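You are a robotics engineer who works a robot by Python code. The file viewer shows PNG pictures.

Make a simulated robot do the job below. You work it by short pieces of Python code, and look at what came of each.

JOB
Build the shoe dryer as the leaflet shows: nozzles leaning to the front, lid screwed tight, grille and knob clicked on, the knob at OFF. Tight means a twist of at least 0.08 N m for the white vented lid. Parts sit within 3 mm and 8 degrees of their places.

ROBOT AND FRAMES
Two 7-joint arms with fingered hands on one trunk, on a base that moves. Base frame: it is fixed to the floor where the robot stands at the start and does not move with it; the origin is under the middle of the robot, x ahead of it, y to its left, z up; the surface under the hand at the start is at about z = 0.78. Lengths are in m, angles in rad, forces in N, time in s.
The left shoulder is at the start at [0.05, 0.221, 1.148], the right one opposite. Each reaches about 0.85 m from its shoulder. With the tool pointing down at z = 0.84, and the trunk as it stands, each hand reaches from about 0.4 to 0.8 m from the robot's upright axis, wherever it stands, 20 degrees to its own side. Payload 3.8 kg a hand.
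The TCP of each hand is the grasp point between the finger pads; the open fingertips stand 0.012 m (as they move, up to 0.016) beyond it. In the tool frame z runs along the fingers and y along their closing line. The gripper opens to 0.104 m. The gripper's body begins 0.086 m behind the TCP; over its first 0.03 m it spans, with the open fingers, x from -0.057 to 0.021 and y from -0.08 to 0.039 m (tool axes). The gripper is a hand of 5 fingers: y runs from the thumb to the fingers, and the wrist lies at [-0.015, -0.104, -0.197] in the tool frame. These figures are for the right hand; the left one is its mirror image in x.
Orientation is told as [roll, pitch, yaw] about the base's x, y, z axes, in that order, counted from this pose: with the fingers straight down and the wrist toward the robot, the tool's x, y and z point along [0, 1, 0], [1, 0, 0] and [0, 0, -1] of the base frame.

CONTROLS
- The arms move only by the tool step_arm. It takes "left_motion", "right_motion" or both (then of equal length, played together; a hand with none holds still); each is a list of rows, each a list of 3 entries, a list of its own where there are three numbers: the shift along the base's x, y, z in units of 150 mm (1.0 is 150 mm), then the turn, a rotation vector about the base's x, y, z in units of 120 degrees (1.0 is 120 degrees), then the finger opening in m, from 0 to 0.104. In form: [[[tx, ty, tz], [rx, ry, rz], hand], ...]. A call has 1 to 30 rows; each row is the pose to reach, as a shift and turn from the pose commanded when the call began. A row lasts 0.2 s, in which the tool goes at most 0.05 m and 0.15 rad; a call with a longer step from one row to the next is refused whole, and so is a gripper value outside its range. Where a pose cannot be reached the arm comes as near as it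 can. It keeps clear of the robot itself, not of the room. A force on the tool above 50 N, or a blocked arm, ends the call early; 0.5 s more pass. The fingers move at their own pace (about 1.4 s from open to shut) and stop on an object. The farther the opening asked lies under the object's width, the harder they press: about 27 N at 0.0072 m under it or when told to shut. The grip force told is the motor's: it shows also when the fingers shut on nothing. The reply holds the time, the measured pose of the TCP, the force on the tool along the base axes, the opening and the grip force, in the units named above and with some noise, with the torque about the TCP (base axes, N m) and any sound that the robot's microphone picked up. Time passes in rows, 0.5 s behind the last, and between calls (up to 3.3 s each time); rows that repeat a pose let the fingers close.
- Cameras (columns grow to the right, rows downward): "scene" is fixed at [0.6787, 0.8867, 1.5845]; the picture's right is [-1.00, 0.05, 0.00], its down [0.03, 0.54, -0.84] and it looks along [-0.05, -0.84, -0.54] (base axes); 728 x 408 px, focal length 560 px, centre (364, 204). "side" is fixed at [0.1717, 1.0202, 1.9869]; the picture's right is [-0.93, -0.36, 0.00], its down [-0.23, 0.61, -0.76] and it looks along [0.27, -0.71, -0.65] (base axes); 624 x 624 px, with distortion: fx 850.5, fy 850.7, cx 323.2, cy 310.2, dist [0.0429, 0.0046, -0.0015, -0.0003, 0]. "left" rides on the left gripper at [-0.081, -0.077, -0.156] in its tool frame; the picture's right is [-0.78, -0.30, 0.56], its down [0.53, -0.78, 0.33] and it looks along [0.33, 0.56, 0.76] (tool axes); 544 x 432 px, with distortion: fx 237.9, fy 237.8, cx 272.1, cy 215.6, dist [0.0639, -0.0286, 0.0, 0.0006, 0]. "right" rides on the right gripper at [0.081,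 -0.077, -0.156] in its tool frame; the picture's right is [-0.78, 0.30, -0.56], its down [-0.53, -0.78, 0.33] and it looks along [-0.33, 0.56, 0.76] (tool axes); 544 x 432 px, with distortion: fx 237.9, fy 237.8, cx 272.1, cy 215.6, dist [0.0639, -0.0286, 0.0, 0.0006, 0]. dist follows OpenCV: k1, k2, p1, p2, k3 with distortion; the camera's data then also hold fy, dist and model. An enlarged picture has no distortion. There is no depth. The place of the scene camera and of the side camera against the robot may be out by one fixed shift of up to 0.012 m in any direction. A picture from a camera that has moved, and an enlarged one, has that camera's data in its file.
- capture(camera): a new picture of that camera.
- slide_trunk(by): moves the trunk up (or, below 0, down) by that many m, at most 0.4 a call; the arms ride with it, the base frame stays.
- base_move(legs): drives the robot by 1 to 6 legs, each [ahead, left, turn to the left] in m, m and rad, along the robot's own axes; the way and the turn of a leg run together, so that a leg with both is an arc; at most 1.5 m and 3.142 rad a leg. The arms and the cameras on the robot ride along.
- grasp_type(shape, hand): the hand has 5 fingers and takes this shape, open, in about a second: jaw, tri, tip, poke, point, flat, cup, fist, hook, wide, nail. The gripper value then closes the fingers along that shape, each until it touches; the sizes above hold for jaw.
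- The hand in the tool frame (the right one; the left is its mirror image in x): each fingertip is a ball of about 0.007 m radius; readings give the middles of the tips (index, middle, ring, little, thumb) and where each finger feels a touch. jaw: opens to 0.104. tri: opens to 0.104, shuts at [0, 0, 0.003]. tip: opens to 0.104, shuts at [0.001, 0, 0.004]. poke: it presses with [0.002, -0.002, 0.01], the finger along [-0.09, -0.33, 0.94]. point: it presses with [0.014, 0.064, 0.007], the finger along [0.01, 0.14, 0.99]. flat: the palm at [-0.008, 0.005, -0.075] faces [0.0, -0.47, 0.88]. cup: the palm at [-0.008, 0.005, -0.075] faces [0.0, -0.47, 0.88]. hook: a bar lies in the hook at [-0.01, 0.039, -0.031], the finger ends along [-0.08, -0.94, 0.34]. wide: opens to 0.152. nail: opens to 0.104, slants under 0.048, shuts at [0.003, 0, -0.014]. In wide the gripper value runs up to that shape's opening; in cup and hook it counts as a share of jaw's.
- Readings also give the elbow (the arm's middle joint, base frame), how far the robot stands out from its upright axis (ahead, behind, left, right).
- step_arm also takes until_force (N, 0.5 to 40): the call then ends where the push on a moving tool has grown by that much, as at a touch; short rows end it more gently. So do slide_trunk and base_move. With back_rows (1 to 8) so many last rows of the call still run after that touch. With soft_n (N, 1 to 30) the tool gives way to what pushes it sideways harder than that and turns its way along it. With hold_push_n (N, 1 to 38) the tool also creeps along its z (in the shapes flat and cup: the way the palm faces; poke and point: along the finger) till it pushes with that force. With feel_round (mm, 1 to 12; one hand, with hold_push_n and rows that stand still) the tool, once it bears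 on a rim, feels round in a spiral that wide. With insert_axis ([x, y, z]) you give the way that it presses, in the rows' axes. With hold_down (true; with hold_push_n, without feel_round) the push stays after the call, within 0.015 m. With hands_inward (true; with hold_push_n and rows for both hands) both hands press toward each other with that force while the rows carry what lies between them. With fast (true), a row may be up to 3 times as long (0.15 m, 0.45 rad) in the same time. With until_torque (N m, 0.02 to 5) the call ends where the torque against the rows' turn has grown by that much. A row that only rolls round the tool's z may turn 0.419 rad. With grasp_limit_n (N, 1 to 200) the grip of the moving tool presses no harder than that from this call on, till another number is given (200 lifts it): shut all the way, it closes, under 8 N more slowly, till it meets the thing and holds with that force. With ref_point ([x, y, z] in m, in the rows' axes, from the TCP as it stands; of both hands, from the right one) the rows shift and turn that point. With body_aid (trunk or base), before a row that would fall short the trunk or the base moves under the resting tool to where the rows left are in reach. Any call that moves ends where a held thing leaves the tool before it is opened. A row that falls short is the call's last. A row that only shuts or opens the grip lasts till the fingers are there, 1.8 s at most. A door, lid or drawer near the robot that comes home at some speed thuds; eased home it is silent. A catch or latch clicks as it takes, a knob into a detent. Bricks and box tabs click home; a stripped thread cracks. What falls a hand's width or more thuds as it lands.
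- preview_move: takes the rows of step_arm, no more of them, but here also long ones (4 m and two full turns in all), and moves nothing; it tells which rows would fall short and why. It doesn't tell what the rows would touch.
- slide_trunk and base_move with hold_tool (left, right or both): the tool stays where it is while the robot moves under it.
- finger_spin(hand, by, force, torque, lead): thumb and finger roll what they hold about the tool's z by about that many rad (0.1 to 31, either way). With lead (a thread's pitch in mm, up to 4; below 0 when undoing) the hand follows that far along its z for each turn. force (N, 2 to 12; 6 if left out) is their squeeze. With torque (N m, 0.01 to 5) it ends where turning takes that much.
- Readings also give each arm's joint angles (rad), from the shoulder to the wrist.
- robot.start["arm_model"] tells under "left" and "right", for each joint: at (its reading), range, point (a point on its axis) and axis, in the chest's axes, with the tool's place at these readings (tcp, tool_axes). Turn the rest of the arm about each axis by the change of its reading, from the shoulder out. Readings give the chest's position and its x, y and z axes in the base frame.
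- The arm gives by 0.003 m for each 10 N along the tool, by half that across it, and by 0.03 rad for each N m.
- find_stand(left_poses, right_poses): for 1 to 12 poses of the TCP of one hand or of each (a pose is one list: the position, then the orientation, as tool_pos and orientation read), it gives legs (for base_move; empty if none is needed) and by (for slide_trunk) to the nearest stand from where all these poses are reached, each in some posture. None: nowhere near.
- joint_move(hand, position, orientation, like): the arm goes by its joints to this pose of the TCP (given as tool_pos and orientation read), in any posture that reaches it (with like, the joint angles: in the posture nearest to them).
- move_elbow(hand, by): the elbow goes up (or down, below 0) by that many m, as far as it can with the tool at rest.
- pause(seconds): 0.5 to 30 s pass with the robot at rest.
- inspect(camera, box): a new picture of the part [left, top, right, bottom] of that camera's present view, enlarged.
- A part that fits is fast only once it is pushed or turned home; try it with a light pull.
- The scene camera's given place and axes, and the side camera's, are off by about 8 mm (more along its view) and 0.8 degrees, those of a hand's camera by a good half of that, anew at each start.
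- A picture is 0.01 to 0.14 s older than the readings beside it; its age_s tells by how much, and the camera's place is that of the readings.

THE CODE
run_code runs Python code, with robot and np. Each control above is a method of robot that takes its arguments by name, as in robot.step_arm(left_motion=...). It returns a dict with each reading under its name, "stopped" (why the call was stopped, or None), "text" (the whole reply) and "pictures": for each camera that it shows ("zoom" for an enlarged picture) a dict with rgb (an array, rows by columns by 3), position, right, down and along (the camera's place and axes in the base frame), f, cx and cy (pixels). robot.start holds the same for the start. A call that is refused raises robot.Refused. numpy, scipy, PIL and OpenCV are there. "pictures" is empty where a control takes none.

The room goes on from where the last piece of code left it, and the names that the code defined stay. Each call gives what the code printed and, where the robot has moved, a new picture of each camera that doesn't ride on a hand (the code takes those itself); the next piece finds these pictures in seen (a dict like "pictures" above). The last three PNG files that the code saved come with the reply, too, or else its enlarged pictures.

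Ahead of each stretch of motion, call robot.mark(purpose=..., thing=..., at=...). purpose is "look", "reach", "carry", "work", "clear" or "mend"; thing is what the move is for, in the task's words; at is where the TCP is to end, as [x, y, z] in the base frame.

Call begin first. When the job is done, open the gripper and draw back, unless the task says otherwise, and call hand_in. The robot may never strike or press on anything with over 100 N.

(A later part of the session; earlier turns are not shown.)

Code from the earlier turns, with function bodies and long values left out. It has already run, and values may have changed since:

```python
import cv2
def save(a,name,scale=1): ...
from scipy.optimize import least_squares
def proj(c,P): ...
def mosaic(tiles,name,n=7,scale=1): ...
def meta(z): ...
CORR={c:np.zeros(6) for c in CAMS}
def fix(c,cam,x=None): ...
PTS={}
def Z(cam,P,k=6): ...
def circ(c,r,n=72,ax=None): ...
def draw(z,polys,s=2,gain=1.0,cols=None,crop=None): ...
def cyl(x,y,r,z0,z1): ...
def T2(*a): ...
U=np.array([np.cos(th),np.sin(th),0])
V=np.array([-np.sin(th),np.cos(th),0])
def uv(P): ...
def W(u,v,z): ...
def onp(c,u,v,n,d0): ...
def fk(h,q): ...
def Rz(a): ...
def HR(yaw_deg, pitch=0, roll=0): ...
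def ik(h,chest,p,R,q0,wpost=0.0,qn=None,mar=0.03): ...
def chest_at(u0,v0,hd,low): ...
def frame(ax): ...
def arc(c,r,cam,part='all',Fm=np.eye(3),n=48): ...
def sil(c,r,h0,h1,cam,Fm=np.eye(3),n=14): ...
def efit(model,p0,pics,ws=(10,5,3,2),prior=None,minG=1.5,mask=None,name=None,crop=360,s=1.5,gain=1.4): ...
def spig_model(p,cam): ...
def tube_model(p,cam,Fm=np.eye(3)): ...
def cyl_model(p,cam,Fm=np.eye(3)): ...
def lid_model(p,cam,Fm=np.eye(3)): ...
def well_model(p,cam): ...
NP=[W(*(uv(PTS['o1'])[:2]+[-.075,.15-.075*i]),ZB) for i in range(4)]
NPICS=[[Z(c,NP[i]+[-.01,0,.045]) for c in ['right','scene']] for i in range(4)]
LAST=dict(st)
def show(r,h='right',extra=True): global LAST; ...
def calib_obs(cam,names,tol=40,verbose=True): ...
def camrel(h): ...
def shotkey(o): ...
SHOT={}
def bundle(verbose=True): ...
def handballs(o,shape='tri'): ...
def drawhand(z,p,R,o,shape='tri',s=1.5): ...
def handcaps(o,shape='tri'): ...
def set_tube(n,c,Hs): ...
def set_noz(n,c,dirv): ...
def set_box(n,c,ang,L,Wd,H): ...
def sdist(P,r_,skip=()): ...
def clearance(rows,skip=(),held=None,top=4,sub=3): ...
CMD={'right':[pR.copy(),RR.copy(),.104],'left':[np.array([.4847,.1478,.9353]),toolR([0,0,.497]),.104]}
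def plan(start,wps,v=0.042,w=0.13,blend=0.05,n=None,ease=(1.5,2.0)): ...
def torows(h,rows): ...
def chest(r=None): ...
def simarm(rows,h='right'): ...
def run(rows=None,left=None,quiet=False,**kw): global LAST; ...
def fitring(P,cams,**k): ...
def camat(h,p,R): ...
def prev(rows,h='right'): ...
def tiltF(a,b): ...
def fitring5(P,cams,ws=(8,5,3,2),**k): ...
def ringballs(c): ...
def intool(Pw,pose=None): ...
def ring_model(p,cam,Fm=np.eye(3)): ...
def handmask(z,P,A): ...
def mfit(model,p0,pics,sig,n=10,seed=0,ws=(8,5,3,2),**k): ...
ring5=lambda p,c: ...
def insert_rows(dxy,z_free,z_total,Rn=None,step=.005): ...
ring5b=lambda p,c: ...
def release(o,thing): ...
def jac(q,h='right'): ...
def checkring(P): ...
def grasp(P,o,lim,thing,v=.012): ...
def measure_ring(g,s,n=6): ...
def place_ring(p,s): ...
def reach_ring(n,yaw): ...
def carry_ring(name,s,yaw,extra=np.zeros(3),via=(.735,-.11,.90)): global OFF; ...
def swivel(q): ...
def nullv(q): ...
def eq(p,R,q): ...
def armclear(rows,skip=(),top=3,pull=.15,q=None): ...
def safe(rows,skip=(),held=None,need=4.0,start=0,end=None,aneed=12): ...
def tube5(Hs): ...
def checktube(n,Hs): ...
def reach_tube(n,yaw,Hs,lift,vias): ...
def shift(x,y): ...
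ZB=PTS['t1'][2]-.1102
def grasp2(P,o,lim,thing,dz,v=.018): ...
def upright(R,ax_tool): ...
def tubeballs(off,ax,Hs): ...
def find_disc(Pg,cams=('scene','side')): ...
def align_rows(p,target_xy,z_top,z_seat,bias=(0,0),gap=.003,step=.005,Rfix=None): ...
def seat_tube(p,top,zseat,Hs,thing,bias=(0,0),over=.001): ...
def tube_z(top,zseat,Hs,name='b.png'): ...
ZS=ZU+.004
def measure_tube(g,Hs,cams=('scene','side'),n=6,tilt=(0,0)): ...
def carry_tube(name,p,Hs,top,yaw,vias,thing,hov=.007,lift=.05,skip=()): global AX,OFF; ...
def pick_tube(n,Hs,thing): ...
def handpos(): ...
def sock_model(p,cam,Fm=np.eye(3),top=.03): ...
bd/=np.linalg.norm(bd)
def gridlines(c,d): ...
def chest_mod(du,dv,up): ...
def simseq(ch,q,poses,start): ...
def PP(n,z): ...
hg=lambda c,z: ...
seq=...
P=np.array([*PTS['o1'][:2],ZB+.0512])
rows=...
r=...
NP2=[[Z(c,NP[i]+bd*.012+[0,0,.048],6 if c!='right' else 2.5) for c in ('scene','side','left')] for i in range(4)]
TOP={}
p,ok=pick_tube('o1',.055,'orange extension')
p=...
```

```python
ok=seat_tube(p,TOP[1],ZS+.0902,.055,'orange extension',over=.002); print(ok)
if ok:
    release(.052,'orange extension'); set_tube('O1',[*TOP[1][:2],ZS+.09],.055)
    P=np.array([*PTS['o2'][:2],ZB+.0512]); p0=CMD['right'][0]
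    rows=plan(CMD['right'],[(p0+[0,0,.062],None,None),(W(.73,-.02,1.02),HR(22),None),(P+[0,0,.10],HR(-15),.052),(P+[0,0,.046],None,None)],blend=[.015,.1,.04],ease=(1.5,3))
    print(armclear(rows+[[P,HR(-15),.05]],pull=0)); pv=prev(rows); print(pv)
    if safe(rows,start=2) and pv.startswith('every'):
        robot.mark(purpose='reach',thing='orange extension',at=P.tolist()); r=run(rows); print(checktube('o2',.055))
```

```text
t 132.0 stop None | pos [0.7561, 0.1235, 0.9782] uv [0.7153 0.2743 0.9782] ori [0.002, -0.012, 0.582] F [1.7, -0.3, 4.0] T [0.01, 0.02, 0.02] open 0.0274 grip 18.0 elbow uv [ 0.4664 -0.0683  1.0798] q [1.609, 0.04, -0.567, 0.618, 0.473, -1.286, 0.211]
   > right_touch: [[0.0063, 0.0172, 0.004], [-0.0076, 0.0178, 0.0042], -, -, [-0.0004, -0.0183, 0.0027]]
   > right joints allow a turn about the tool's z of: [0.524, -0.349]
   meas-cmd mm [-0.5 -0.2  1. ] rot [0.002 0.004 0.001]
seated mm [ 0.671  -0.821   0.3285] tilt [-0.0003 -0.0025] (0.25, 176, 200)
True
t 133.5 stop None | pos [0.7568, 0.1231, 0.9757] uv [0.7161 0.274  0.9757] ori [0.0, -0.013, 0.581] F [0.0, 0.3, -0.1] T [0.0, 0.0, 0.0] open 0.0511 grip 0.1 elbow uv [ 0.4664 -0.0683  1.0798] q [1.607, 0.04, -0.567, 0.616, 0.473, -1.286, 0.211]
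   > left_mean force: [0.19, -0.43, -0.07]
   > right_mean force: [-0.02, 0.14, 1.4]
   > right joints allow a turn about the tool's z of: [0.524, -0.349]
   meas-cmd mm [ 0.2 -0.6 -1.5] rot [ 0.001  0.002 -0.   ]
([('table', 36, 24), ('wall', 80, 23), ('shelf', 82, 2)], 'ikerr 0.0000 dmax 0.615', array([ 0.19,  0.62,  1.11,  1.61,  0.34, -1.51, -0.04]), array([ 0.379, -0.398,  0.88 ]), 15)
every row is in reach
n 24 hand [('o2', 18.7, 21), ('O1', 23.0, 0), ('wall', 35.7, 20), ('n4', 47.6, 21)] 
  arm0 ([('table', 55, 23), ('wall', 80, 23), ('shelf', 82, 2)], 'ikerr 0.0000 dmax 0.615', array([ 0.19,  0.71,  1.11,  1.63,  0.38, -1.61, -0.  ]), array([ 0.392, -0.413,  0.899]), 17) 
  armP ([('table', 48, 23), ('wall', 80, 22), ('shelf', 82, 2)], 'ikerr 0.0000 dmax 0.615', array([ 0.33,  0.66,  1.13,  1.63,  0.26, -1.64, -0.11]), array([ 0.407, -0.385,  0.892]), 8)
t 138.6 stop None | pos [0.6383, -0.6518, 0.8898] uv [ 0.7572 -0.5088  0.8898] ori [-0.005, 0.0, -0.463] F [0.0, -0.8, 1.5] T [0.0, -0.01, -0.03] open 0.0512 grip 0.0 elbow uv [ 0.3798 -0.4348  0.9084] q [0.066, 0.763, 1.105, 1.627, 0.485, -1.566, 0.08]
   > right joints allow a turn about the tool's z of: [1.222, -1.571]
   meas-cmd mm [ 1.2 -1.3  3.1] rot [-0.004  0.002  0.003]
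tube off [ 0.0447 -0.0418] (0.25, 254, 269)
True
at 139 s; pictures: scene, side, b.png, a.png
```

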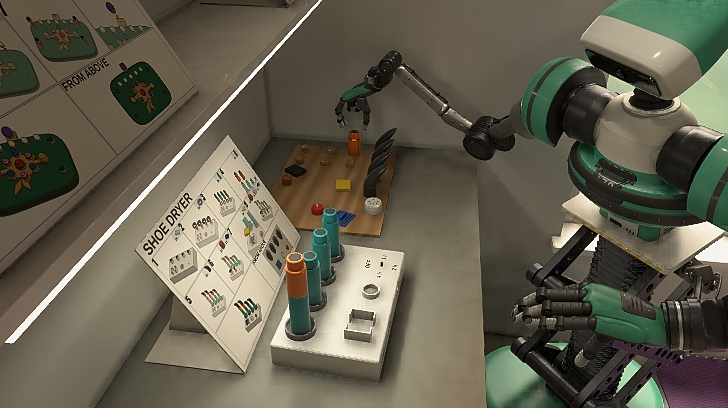

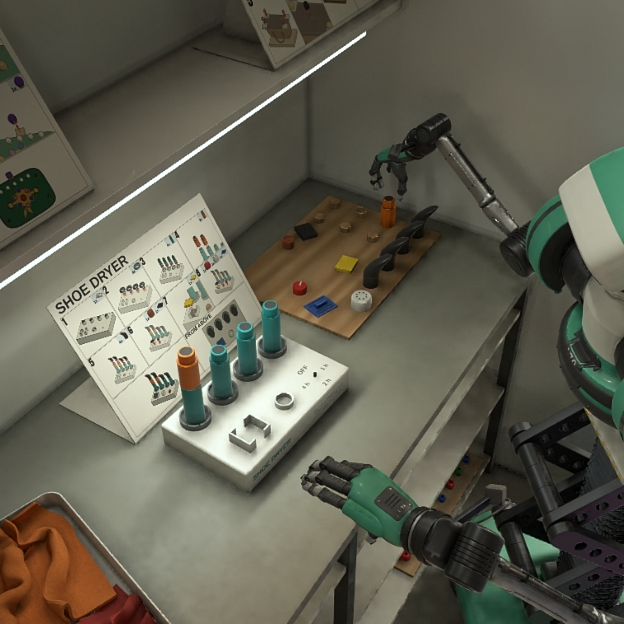

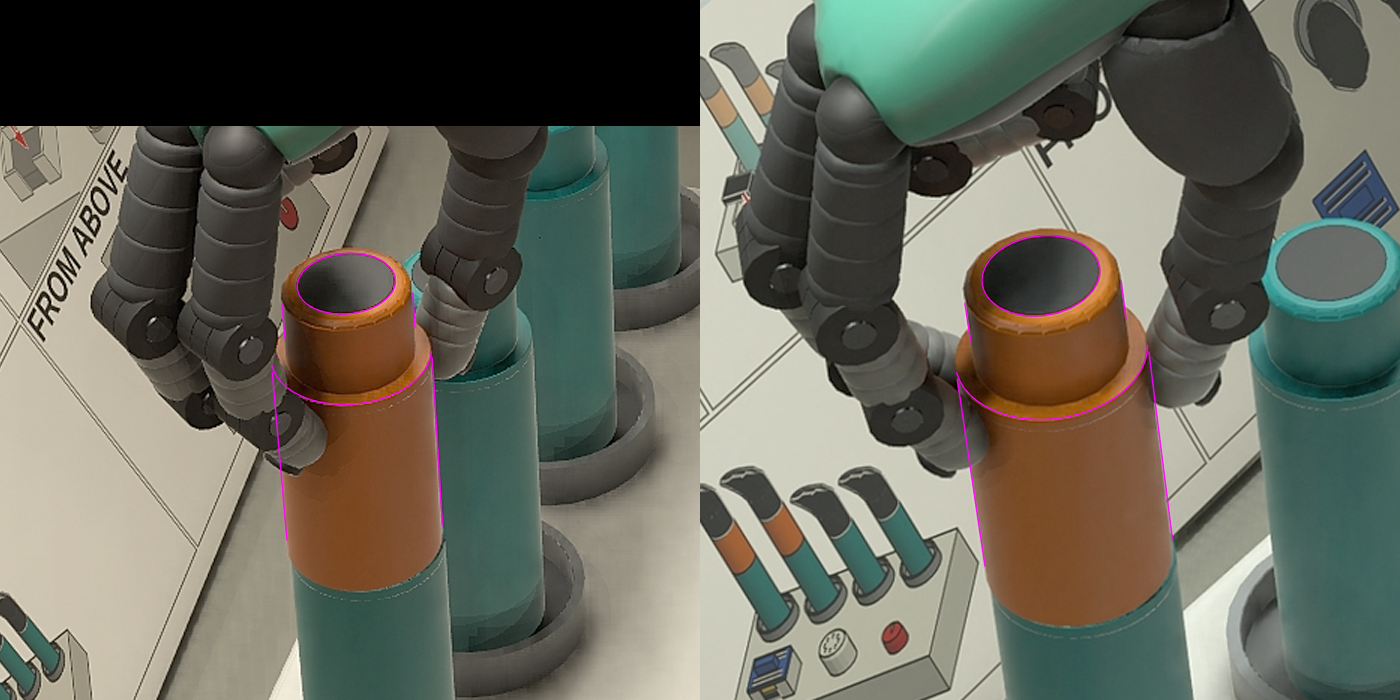

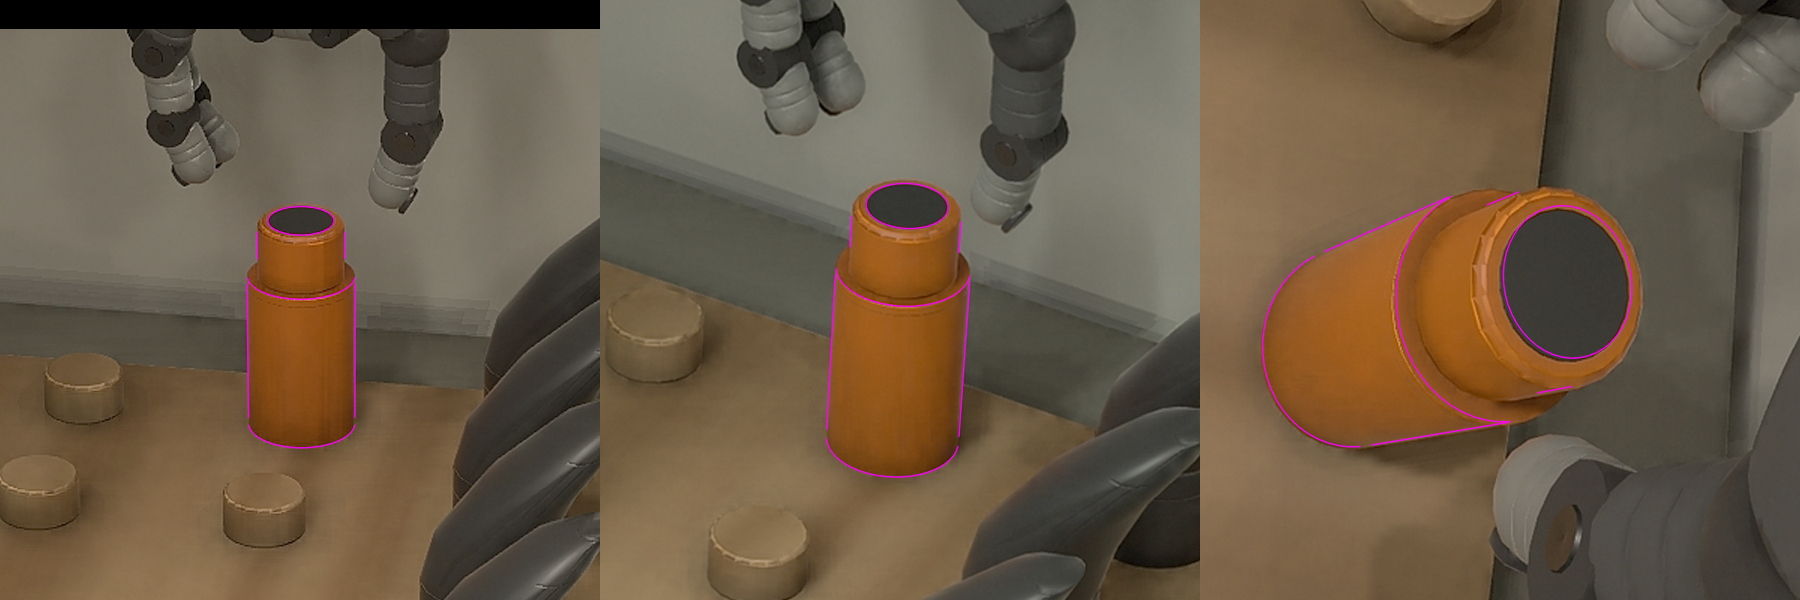

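```python
NP3=[Z('right',NP[i]+bd*.012+[0,0,.048],2.2) for i in range(4)]
p,ok=pick_tube('o2',.055,'orange extension')
if ok: p,info=carry_tube('o2',p,.055,TOP[2],33,[(W(.735,-.07,1.022),HR(20),None)],'orange extension')
save(np.hstack([draw(z,[],s=1,gain=2) for z in NP3[:3]]),'c.png')
```

```text
t 141.2 stop None | pos [0.6376, -0.6508, 0.8406] uv [ 0.7563 -0.508   0.8406] ori [-0.005, 0.0, -0.463] F [-0.3, 0.5, 0.5] T [-0.01, -0.02, -0.01] open 0.0279 grip 17.4 elbow uv [ 0.3643 -0.4273  0.8932] q [0.045, 0.679, 1.086, 1.613, 0.459, -1.464, 0.065]
   > right_touch: [[0.0072, 0.0157, 0.0039], [-0.0068, 0.0157, 0.0034], -, -, [-0.0008, -0.0176, 0.0029]]
   > right joints allow a turn about the tool's z of: [2.269, -1.571]
   meas-cmd mm [ 0.9 -0.6 -0.1] rot [-0.004  0.002  0.003]
   tips [[0.0086, 0.0203, 0.0045], [-0.0081, 0.0212, 0.0034], [-0.0251, -0.0069, -0.06], [-0.0356, -0.0084, -0.0655], [0.0002, -0.0234, 0.0033]]
tube [ 0.6362 -0.6509  0.7903 -0.0147  0.0139] (0.25, 219, 233)
n 23 hand [('T2', 7.3, 20), ('T4', 25.4, 14), ('T3', 27.3, 15), ('O1', 36.1, 20)] 
  arm0 ([('table', 49, 0), ('wall', 80, 1), ('n2', 91, 12)], 'ikerr 0.0000 dmax 0.557', array([ 1.58,  0.4 , -0.88,  1.13,  0.73, -1.49,  0.62]), array([ 0.518, -0.152,  1.07 ]), 55) 
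  armP ([('table', 46, 0), ('n1', 78, 13), ('wall', 80, 0)], 'ikerr 0.0000 dmax 0.557', array([ 1.49,  0.31, -0.67,  1.13,  0.55, -1.56,  0.53]), array([ 0.507, -0.135,  1.047]), 43)
t 146.1 stop None | pos [0.7388, 0.0483, 1.0064] uv [0.7137 0.1971 1.0064] ori [0.016, -0.005, 0.367] F [0.4, -0.4, 0.0] T [-0.02, 0.01, 0.0] open 0.0269 grip 18.1 elbow uv [ 0.4985 -0.1264  1.0362] q [1.452, 0.257, -0.564, 1.126, 0.443, -1.59, 0.476]
   > right_touch: [[0.0071, 0.0161, 0.0034], [-0.0081, 0.0156, 0.0038], -, -, [-0.0023, -0.0173, 0.0023]]
   > right joints allow a turn about the tool's z of: [1.047, -1.047]
   meas-cmd mm [ 0.9 -1.8 -0.5] rot [-0.003 -0.    -0.005]
tube [ 0.7386  0.0474  0.9554 -0.0014  0.0014] (0.24, 224, 250)
off mm [ 0.6383 -2.8894  6.0429]
at 146 s; pictures: scene, side, a.png, c.png
```

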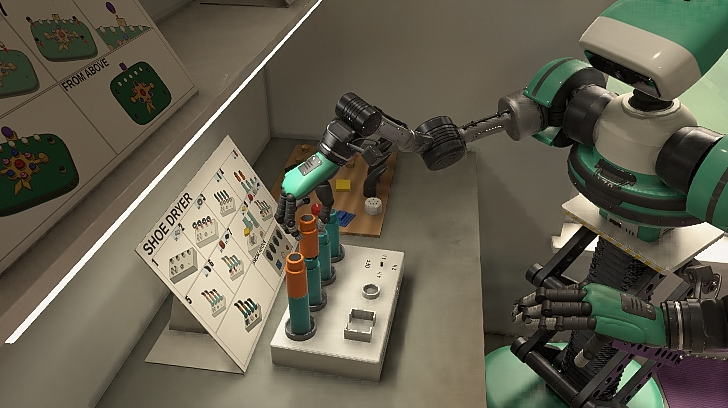

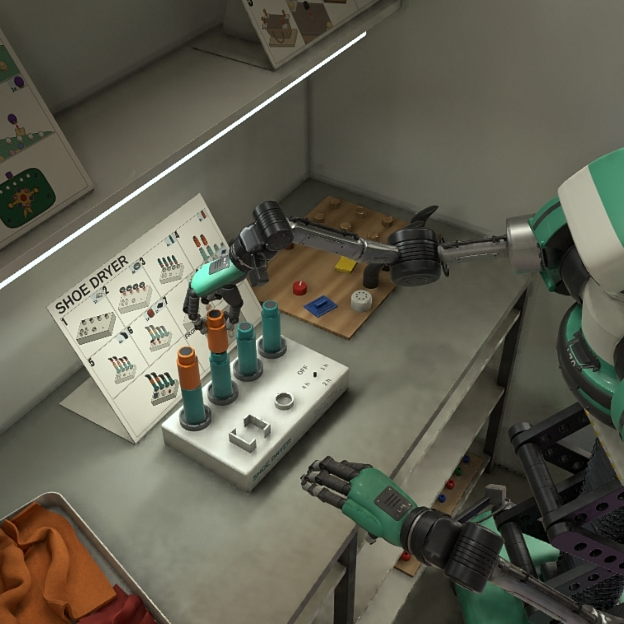

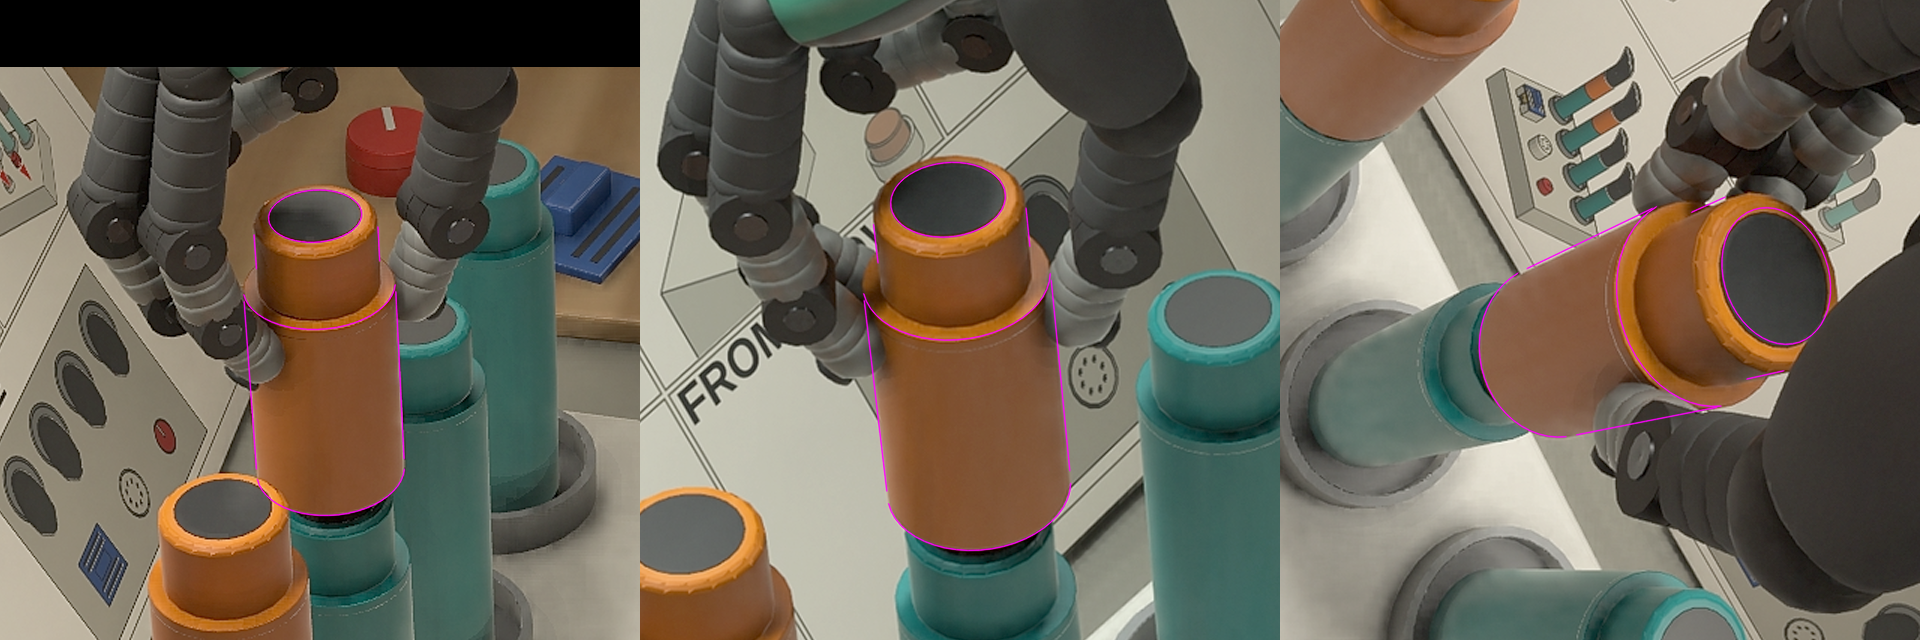

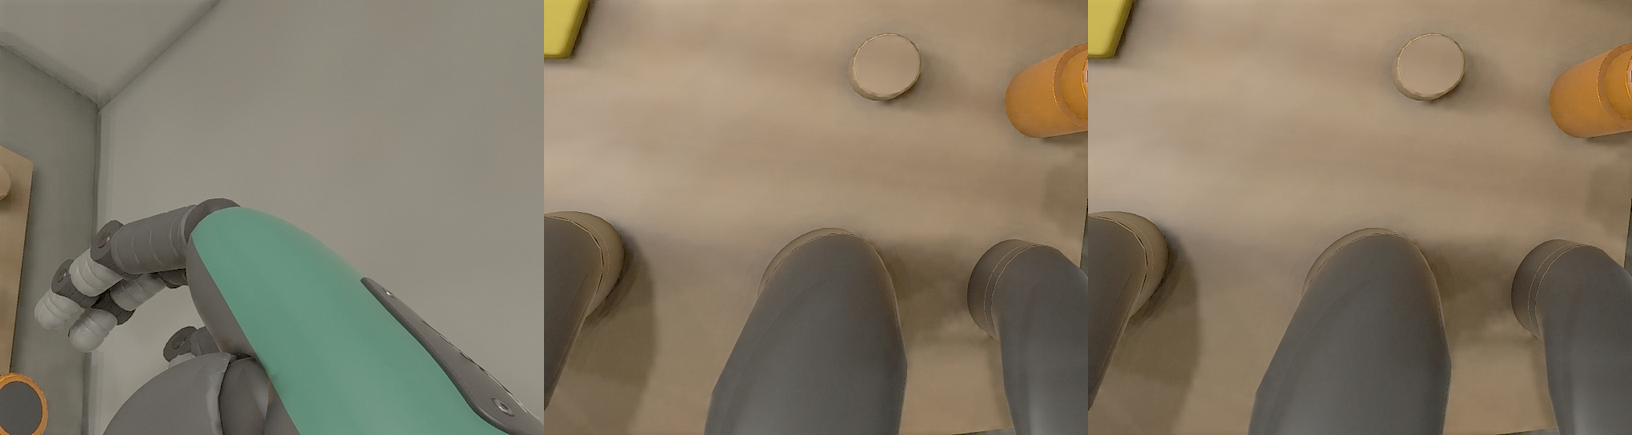

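```python
ok=seat_tube(p,TOP[2],ZS+.0902,.055,'orange extension',over=.002); print(ok)
if ok: release(.052,'orange extension'); set_tube('O2',[*TOP[2][:2],ZS+.09],.055)
def refix(z):
    d=dict(z['raw']); d['rgb']=z['rgb']; f=fix(d,z['cam']); 
    if z['cam'] in('left','right'):
        k=(z['cam'],)+tuple(d['position'])+tuple(d['along'])
        if k in SHOT: f=fix(d,z['cam'],CORR[z['cam']]+SHOT[k])
    f['raw']=z['raw'];f['cam']=z['cam']; return f
NZ=np.array([0,.029,.038,.047,.056,.065,.074,.082,.089,.0935,.0955])
SH=np.array([[0,0,.002,.005,.011,.018,.0255,.0325,.039,.043,.0445],[.018,.018,.0175,.017,.016,.0145,.012,.009,.006,.004,.002],[.018,.018,.018,.0185,.019,.019,.018,.016,.013,.010,.006]])
ANG=np.linspace(0,2*np.pi,72,endpoint=False)
def noz_mesh(sh,sub=3):
    zz=np.interp(np.arange((len(NZ)-1)*sub+1)/sub,np.arange(len(NZ)),NZ); a,t,w=[np.interp(zz,NZ,s) for s in sh]
    return np.stack([a[:,None]+t[:,None]*np.cos(ANG),w[:,None]*np.sin(ANG),zz[:,None]+0*ANG],2)
def nozR(yaw,a=0,b=0): return tiltF(a,b)@Rz(yaw)
def outline(z,Pw):
    n,m,_=Pw.shape; UVp=proj(z,Pw.reshape(-1,3)); lo=UVp.min(0)-4; S_=4; Q=((UVp-lo)*S_).reshape(n,m,2); im=np.zeros((int(Q[...,1].max())+20,int(Q[...,0].max())+20),np.uint8)
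    for i in range(n-1): cv2.fillConvexPoly(im,cv2.convexHull(np.round(Q[i:i+2].reshape(-1,2)).astype(np.int32)),1)
    C=max(cv2.findContours(im,cv2.RETR_EXTERNAL,cv2.CHAIN_APPROX_NONE)[0],key=len)[:,0]; C=C[np.linspace(0,len(C)-1,160).astype(int)]
    Qf=Q.reshape(-1,2); D=np.linalg.norm(C[:,None]-Qf[None],axis=2); idx=D.argmin(1); ok=D.min(1)<2.5
    out=[]
    for i,o in zip(idx,ok):
        if o and (not out or np.linalg.norm(Qf[i]-Qf[out[-1]])>12): out.append(i)
    return np.array(out)
for i in range(1,4): NP[i][:2]=NP[0][:2]+i*(PTS['t3']-PTS['t1']+PTS['t4']-PTS['t2']+PTS['o2']-PTS['o1'])[:2]/3
BY=np.arctan2(bd[1],bd[0])
views=[(0,NP2[0][0]),(0,NP2[0][1]),(0,NP2[0][2]),(0,refix(NPICS[0][0])),(1,refix(NPICS[1][0])),(2,refix(NPICS[2][0])),(3,NP2[3][0]),(3,NP2[3][1])]
def showviews(views,sh,poses,name):
    T=[]
    for i,z in views:
        Pw=noz_mesh(sh)@nozR(*poses[i][3:]).T+poses[i][:3]; idx=outline(z,Pw); T.append(draw(z,[Pw.reshape(-1,3)[idx]],s=1.5,gain=2,crop=(poses[i][:3]+bd*.012+[0,0,.048],480)))
    mosaic(T,name,4)
POSE=[np.array([*NP[i],BY]) for i in range(4)]
showviews(views,SH,POSE,'a.png')
```

```text
t 147.9 stop None | pos [0.738, 0.0539, 0.9797] uv [0.7117 0.2024 0.9797] ori [0.018, -0.005, 0.367] F [-0.2, -0.1, 1.1] T [-0.01, -0.02, -0.02] open 0.0267 grip 18.3 elbow uv [ 0.4977 -0.1275  1.0246] q [1.4, 0.257, -0.571, 1.14, 0.428, -1.55, 0.492]
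   > right_touch: [[0.0072, 0.0164, 0.0046], [-0.0074, 0.0171, 0.0035], -, -, [-0.0024, -0.0179, 0.0032]]
   > right joints allow a turn about the tool's z of: [1.047, -1.222]
   meas-cmd mm [0.9 1.  1.3] rot [-0.003  0.002 -0.005]
seated mm [-0.2272  2.0467  0.3946] tilt [-0.0123  0.0001] (0.24, 187, 200)
False
Traceback (most recent call last):
  File "code68", line 35, in <module>
    showviews(views,SH,POSE,'a.png')
    ~~~~~~~~~^^^^^^^^^^^^^^^^^^^^^^^
  File "code68", line 33, in showviews
    mosaic(T,name,4)
    ~~~~~~^^^^^^^^^^
  File "code7", line 50, in mosaic
    save(np.vstack([np.hstack(t[i:i+n]) for i in range(0,len(t),n)]),name,scale)
         ~~~~~~~~~^^^^^^^^^^^^^^^^^^^^^^^^^^^^^^^^^^^^^^^^^^^^^^^^^^
ValueError: all the input array dimensions except for the concatenation axis must match exactly, but along dimension 1, the array at index 0 has size 1440 and the array at index 1 has size 1920
at 148 s; pictures: scene, side, b.png
```

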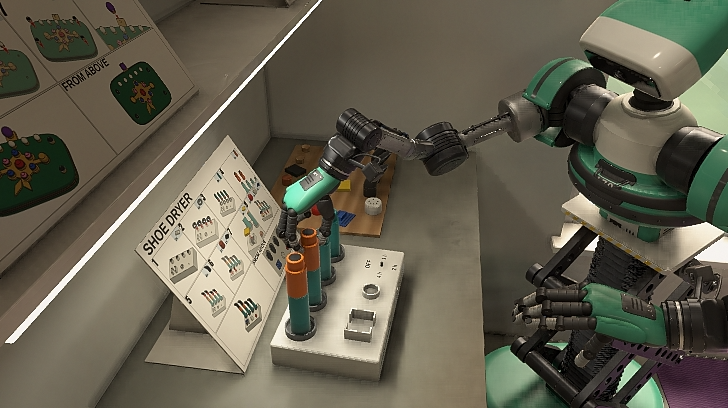

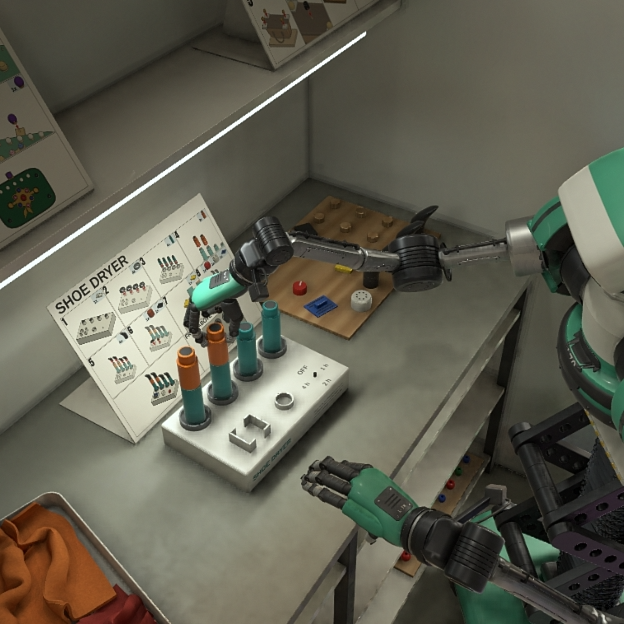

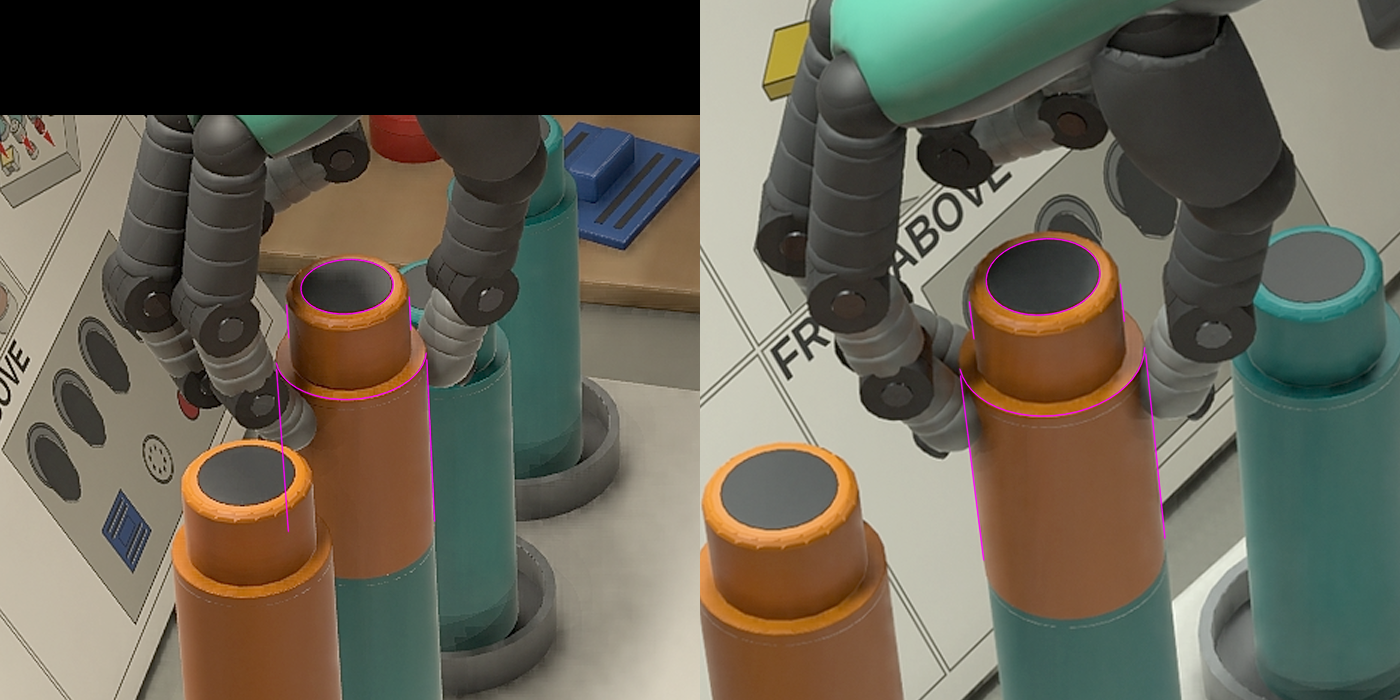

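```python
release(.052,'orange extension'); set_tube('O2',[*TOP[2][:2],ZS+.09],.055)
for i in (1,2):
    q=tube_z(PTS['s%d'%i],ZS+.0902,.055); TOP[i]=q[:3]+.0752*tiltF(*q[3:])[:,2]; print(TOP[i],(TOP[i]-PTS['s%d'%i])*1000)
views=[v for k,v in enumerate(views) if k!=2]
showviews(views,SH,POSE,'a.png')
```

```text
t 149.6 stop None | pos [0.7379, 0.0534, 0.9791] uv [0.7117 0.2019 0.9791] ori [0.018, -0.005, 0.367] F [-0.4, 0.7, 0.5] T [0.0, -0.02, -0.04] open 0.0518 grip 0.1 elbow uv [ 0.4977 -0.1275  1.0246] q [1.398, 0.257, -0.571, 1.14, 0.428, -1.55, 0.492]
   > left_mean force: [-0.02, 0.06, -0.17]
   > right_mean force: [-0.05, -0.05, 0.73]
   > right joints allow a turn about the tool's z of: [1.047, -1.222]
   meas-cmd mm [0.8 0.5 0.7] rot [-0.003  0.002 -0.005]
seated mm [ 0.1256 -0.1565  0.0211] tilt [-0.0024  0.0001] (0.26, 208, 220)
[0.7572 0.1244 1.0042] [  0.1351   0.0242 145.1209]
seated mm [-0.7586  0.6239  0.0651] tilt [-0.0026 -0.0003] (0.24, 188, 217)
[0.7378 0.0515 1.0042] [ -0.7822   0.8171 145.1638]
at 150 s; pictures: scene, side, a.png
```

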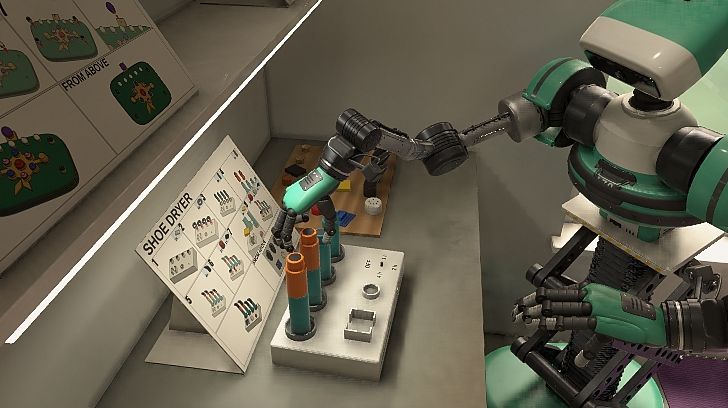

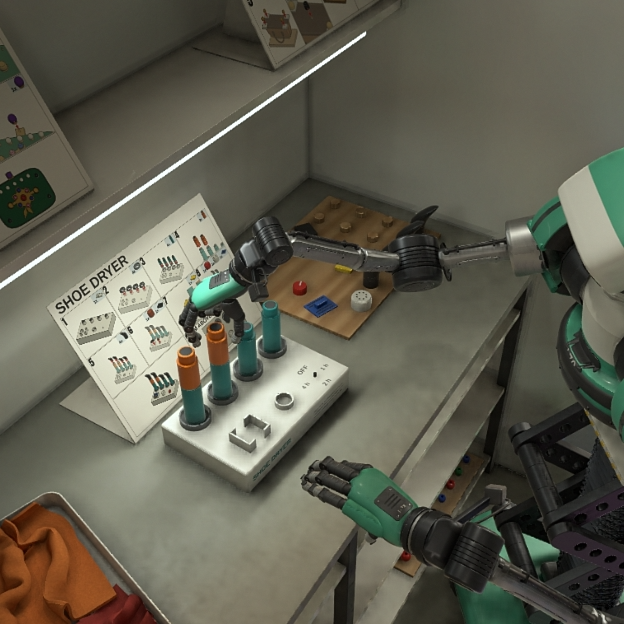

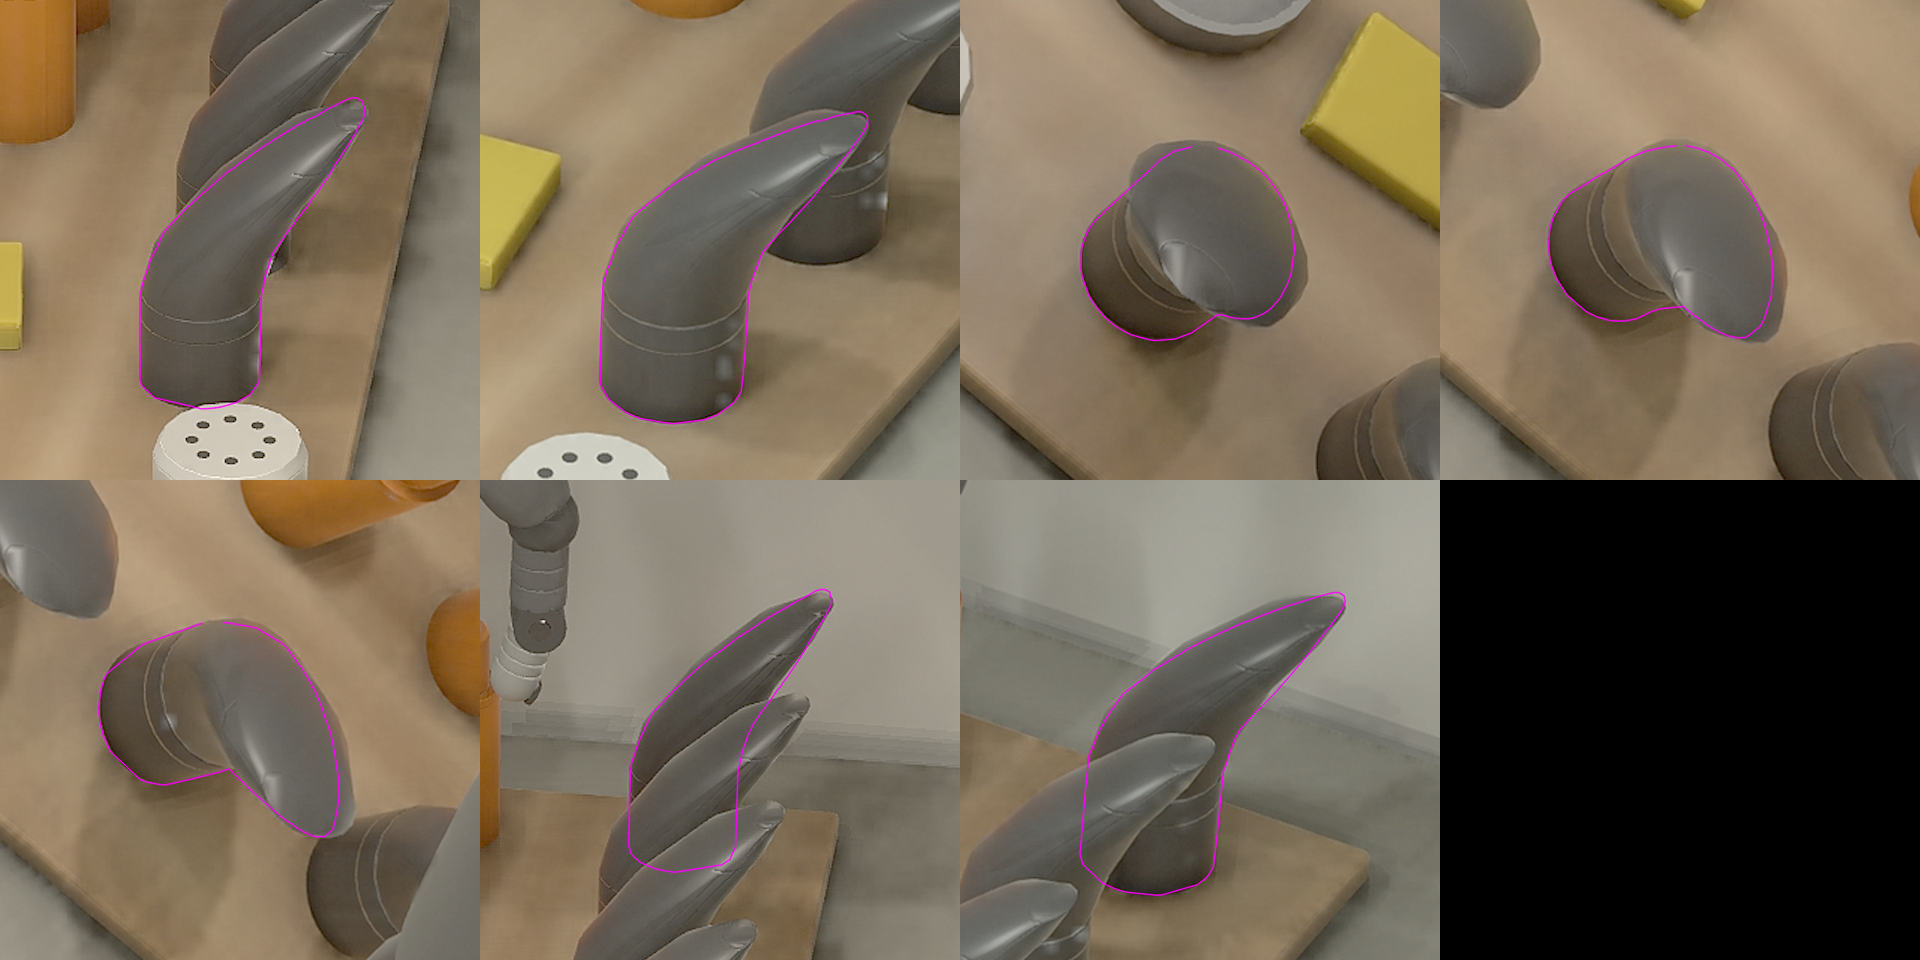

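```python
def noz_mesh(sh,sub=5):
    zz=np.interp(np.arange((len(NZ)-1)*sub+1)/sub,np.arange(len(NZ)),NZ); a,t,w=[np.interp(zz,NZ,s) for s in sh]
    M=np.stack([a[:,None]+t[:,None]*np.cos(ANG),w[:,None]*np.sin(ANG),zz[:,None]+0*ANG],2)
    return M
def edges(z,A,w,minG=1.0):
    if '_g' not in z: z['_g']=cv2.GaussianBlur(255*(z['rgb']/255.).astype(np.float32)**0.6,(0,0),1.0)
    g=z['_g']; T_=np.roll(A,-1,0)-np.roll(A,1,0); T_/=np.linalg.norm(T_,axis=1)[:,None]+1e-9; N=np.stack([-T_[:,1],T_[:,0]],1)
    t=np.arange(-w-1,w+1.01,.25); X=A[:,None,:]+t[None,:,None]*N[:,None,:]
    prof=sum(cv2.remap(g,(X[...,0]+k*T_[:,None,0]).astype(np.float32),(X[...,1]+k*T_[:,None,1]).astype(np.float32),cv2.INTER_LINEAR) for k in (-1.5,0,1.5))/3
    gr=np.linalg.norm(prof[:,8:]-prof[:,:-8],axis=2)/2; tt=t[4:-4]; j=np.argmax(gr*np.exp(-.5*(tt/w)**2),1); ii=np.arange(len(j))
    for _ in range(3):
        jl=np.maximum(j-1,0);jr=np.minimum(j+1,len(tt)-1); j=np.where(gr[ii,jl]>gr[ii,j],jl,np.where(gr[ii,jr]>gr[ii,j],jr,j))
    ok=(gr[ii,j]>minG)&(j>0)&(j<len(tt)-1)&(A[:,0]>3)&(A[:,1]>3)&(A[:,0]<g.shape[1]-3)&(A[:,1]<g.shape[0]-3)
    return A+tt[j][:,None]*N,N,ok
def meshfit(meshfn,x0,views,ws,reg=None,mask=None):
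    x=np.array(x0,float)
    for w in ws:
        data=[]
        for i,z in views:
            Pw=meshfn(x,i); idx=outline(z,Pw); Ps=Pw.reshape(-1,3)[idx]; A=proj(z,Ps); E,N,ok=edges(z,A,w)
            if mask: ok&=mask(z,Ps,A)
            data.append((idx[ok],E[ok],N[ok]))
        def res(q):
            M={i:meshfn(q,i).reshape(-1,3) for i in {v[0] for v in views}}
            r=[((np.atleast_2d(proj(z,M[i][idx]))-E)*N).sum(1) for (i,z),(idx,E,N) in zip(views,data) if len(idx)]
            if reg: r.append(reg(q))
            return np.concatenate(r)
        x=least_squares(res,x,loss='cauchy',f_scale=max(.6,w/4),x_scale=1e-3,max_nfev=20).x
    r=res(x); return x,(round(float(np.median(np.abs(r))),2),int((np.abs(r)<1.2).sum()),len(r))
def unpack(x):
    sh=SH0.copy(); sh[:,2:]=x[:27].reshape(3,9); return sh
SH0=SH.copy(); NZ[-2:]=[.0925,.094]
mf=lambda x,i: noz_mesh(unpack(x))@Rz(BY+x[27+i]).T+NP[i]+[*x[31+2*i:33+2*i],0]
def reg(x):
    d=unpack(x)-SH0; return np.concatenate([np.diff(d,2,axis=1).ravel()/.0012,d.ravel()/.006,x[27:31]/.01,x[31:]/.0007])
x,info=meshfit(mf,np.concatenate([SH0[:,2:].ravel(),np.zeros(12)]),views,(10,7,5,3,3,2),reg); print(info); SH=unpack(x); print(np.round(SH*1000,1)); print(NZ,x[27:31],x[31:]*1000)
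POSE=[np.array([*(NP[i]+[*x[31+2*i:33+2*i],0]),BY+x[27+i]]) for i in range(4)]
showviews(views,SH,POSE,'a.png')
```

```text
(0.29, 538, 589)
[[ 0.   0.   1.9  5.  10.9 15.8 23.8 30.8 37.7 42.4 45.4]
 [18.  18.  17.7 17.6 16.4 14.6 13.  11.1  7.8  5.4  3.1]
 [18.  18.  19.  20.4 22.2 22.7 21.3 20.  13.4 10.1  5.9]]
[0.     0.029  0.038  0.047  0.056  0.065  0.074  0.082  0.089  0.0925 0.094 ] [-0.0022 -0.0004 -0.0095 -0.0084] [ 0.1292  0.1449  0.1343  0.1805  0.3108 -0.048   0.1004  0.4615]
at 150 s; pictures: a.png
```

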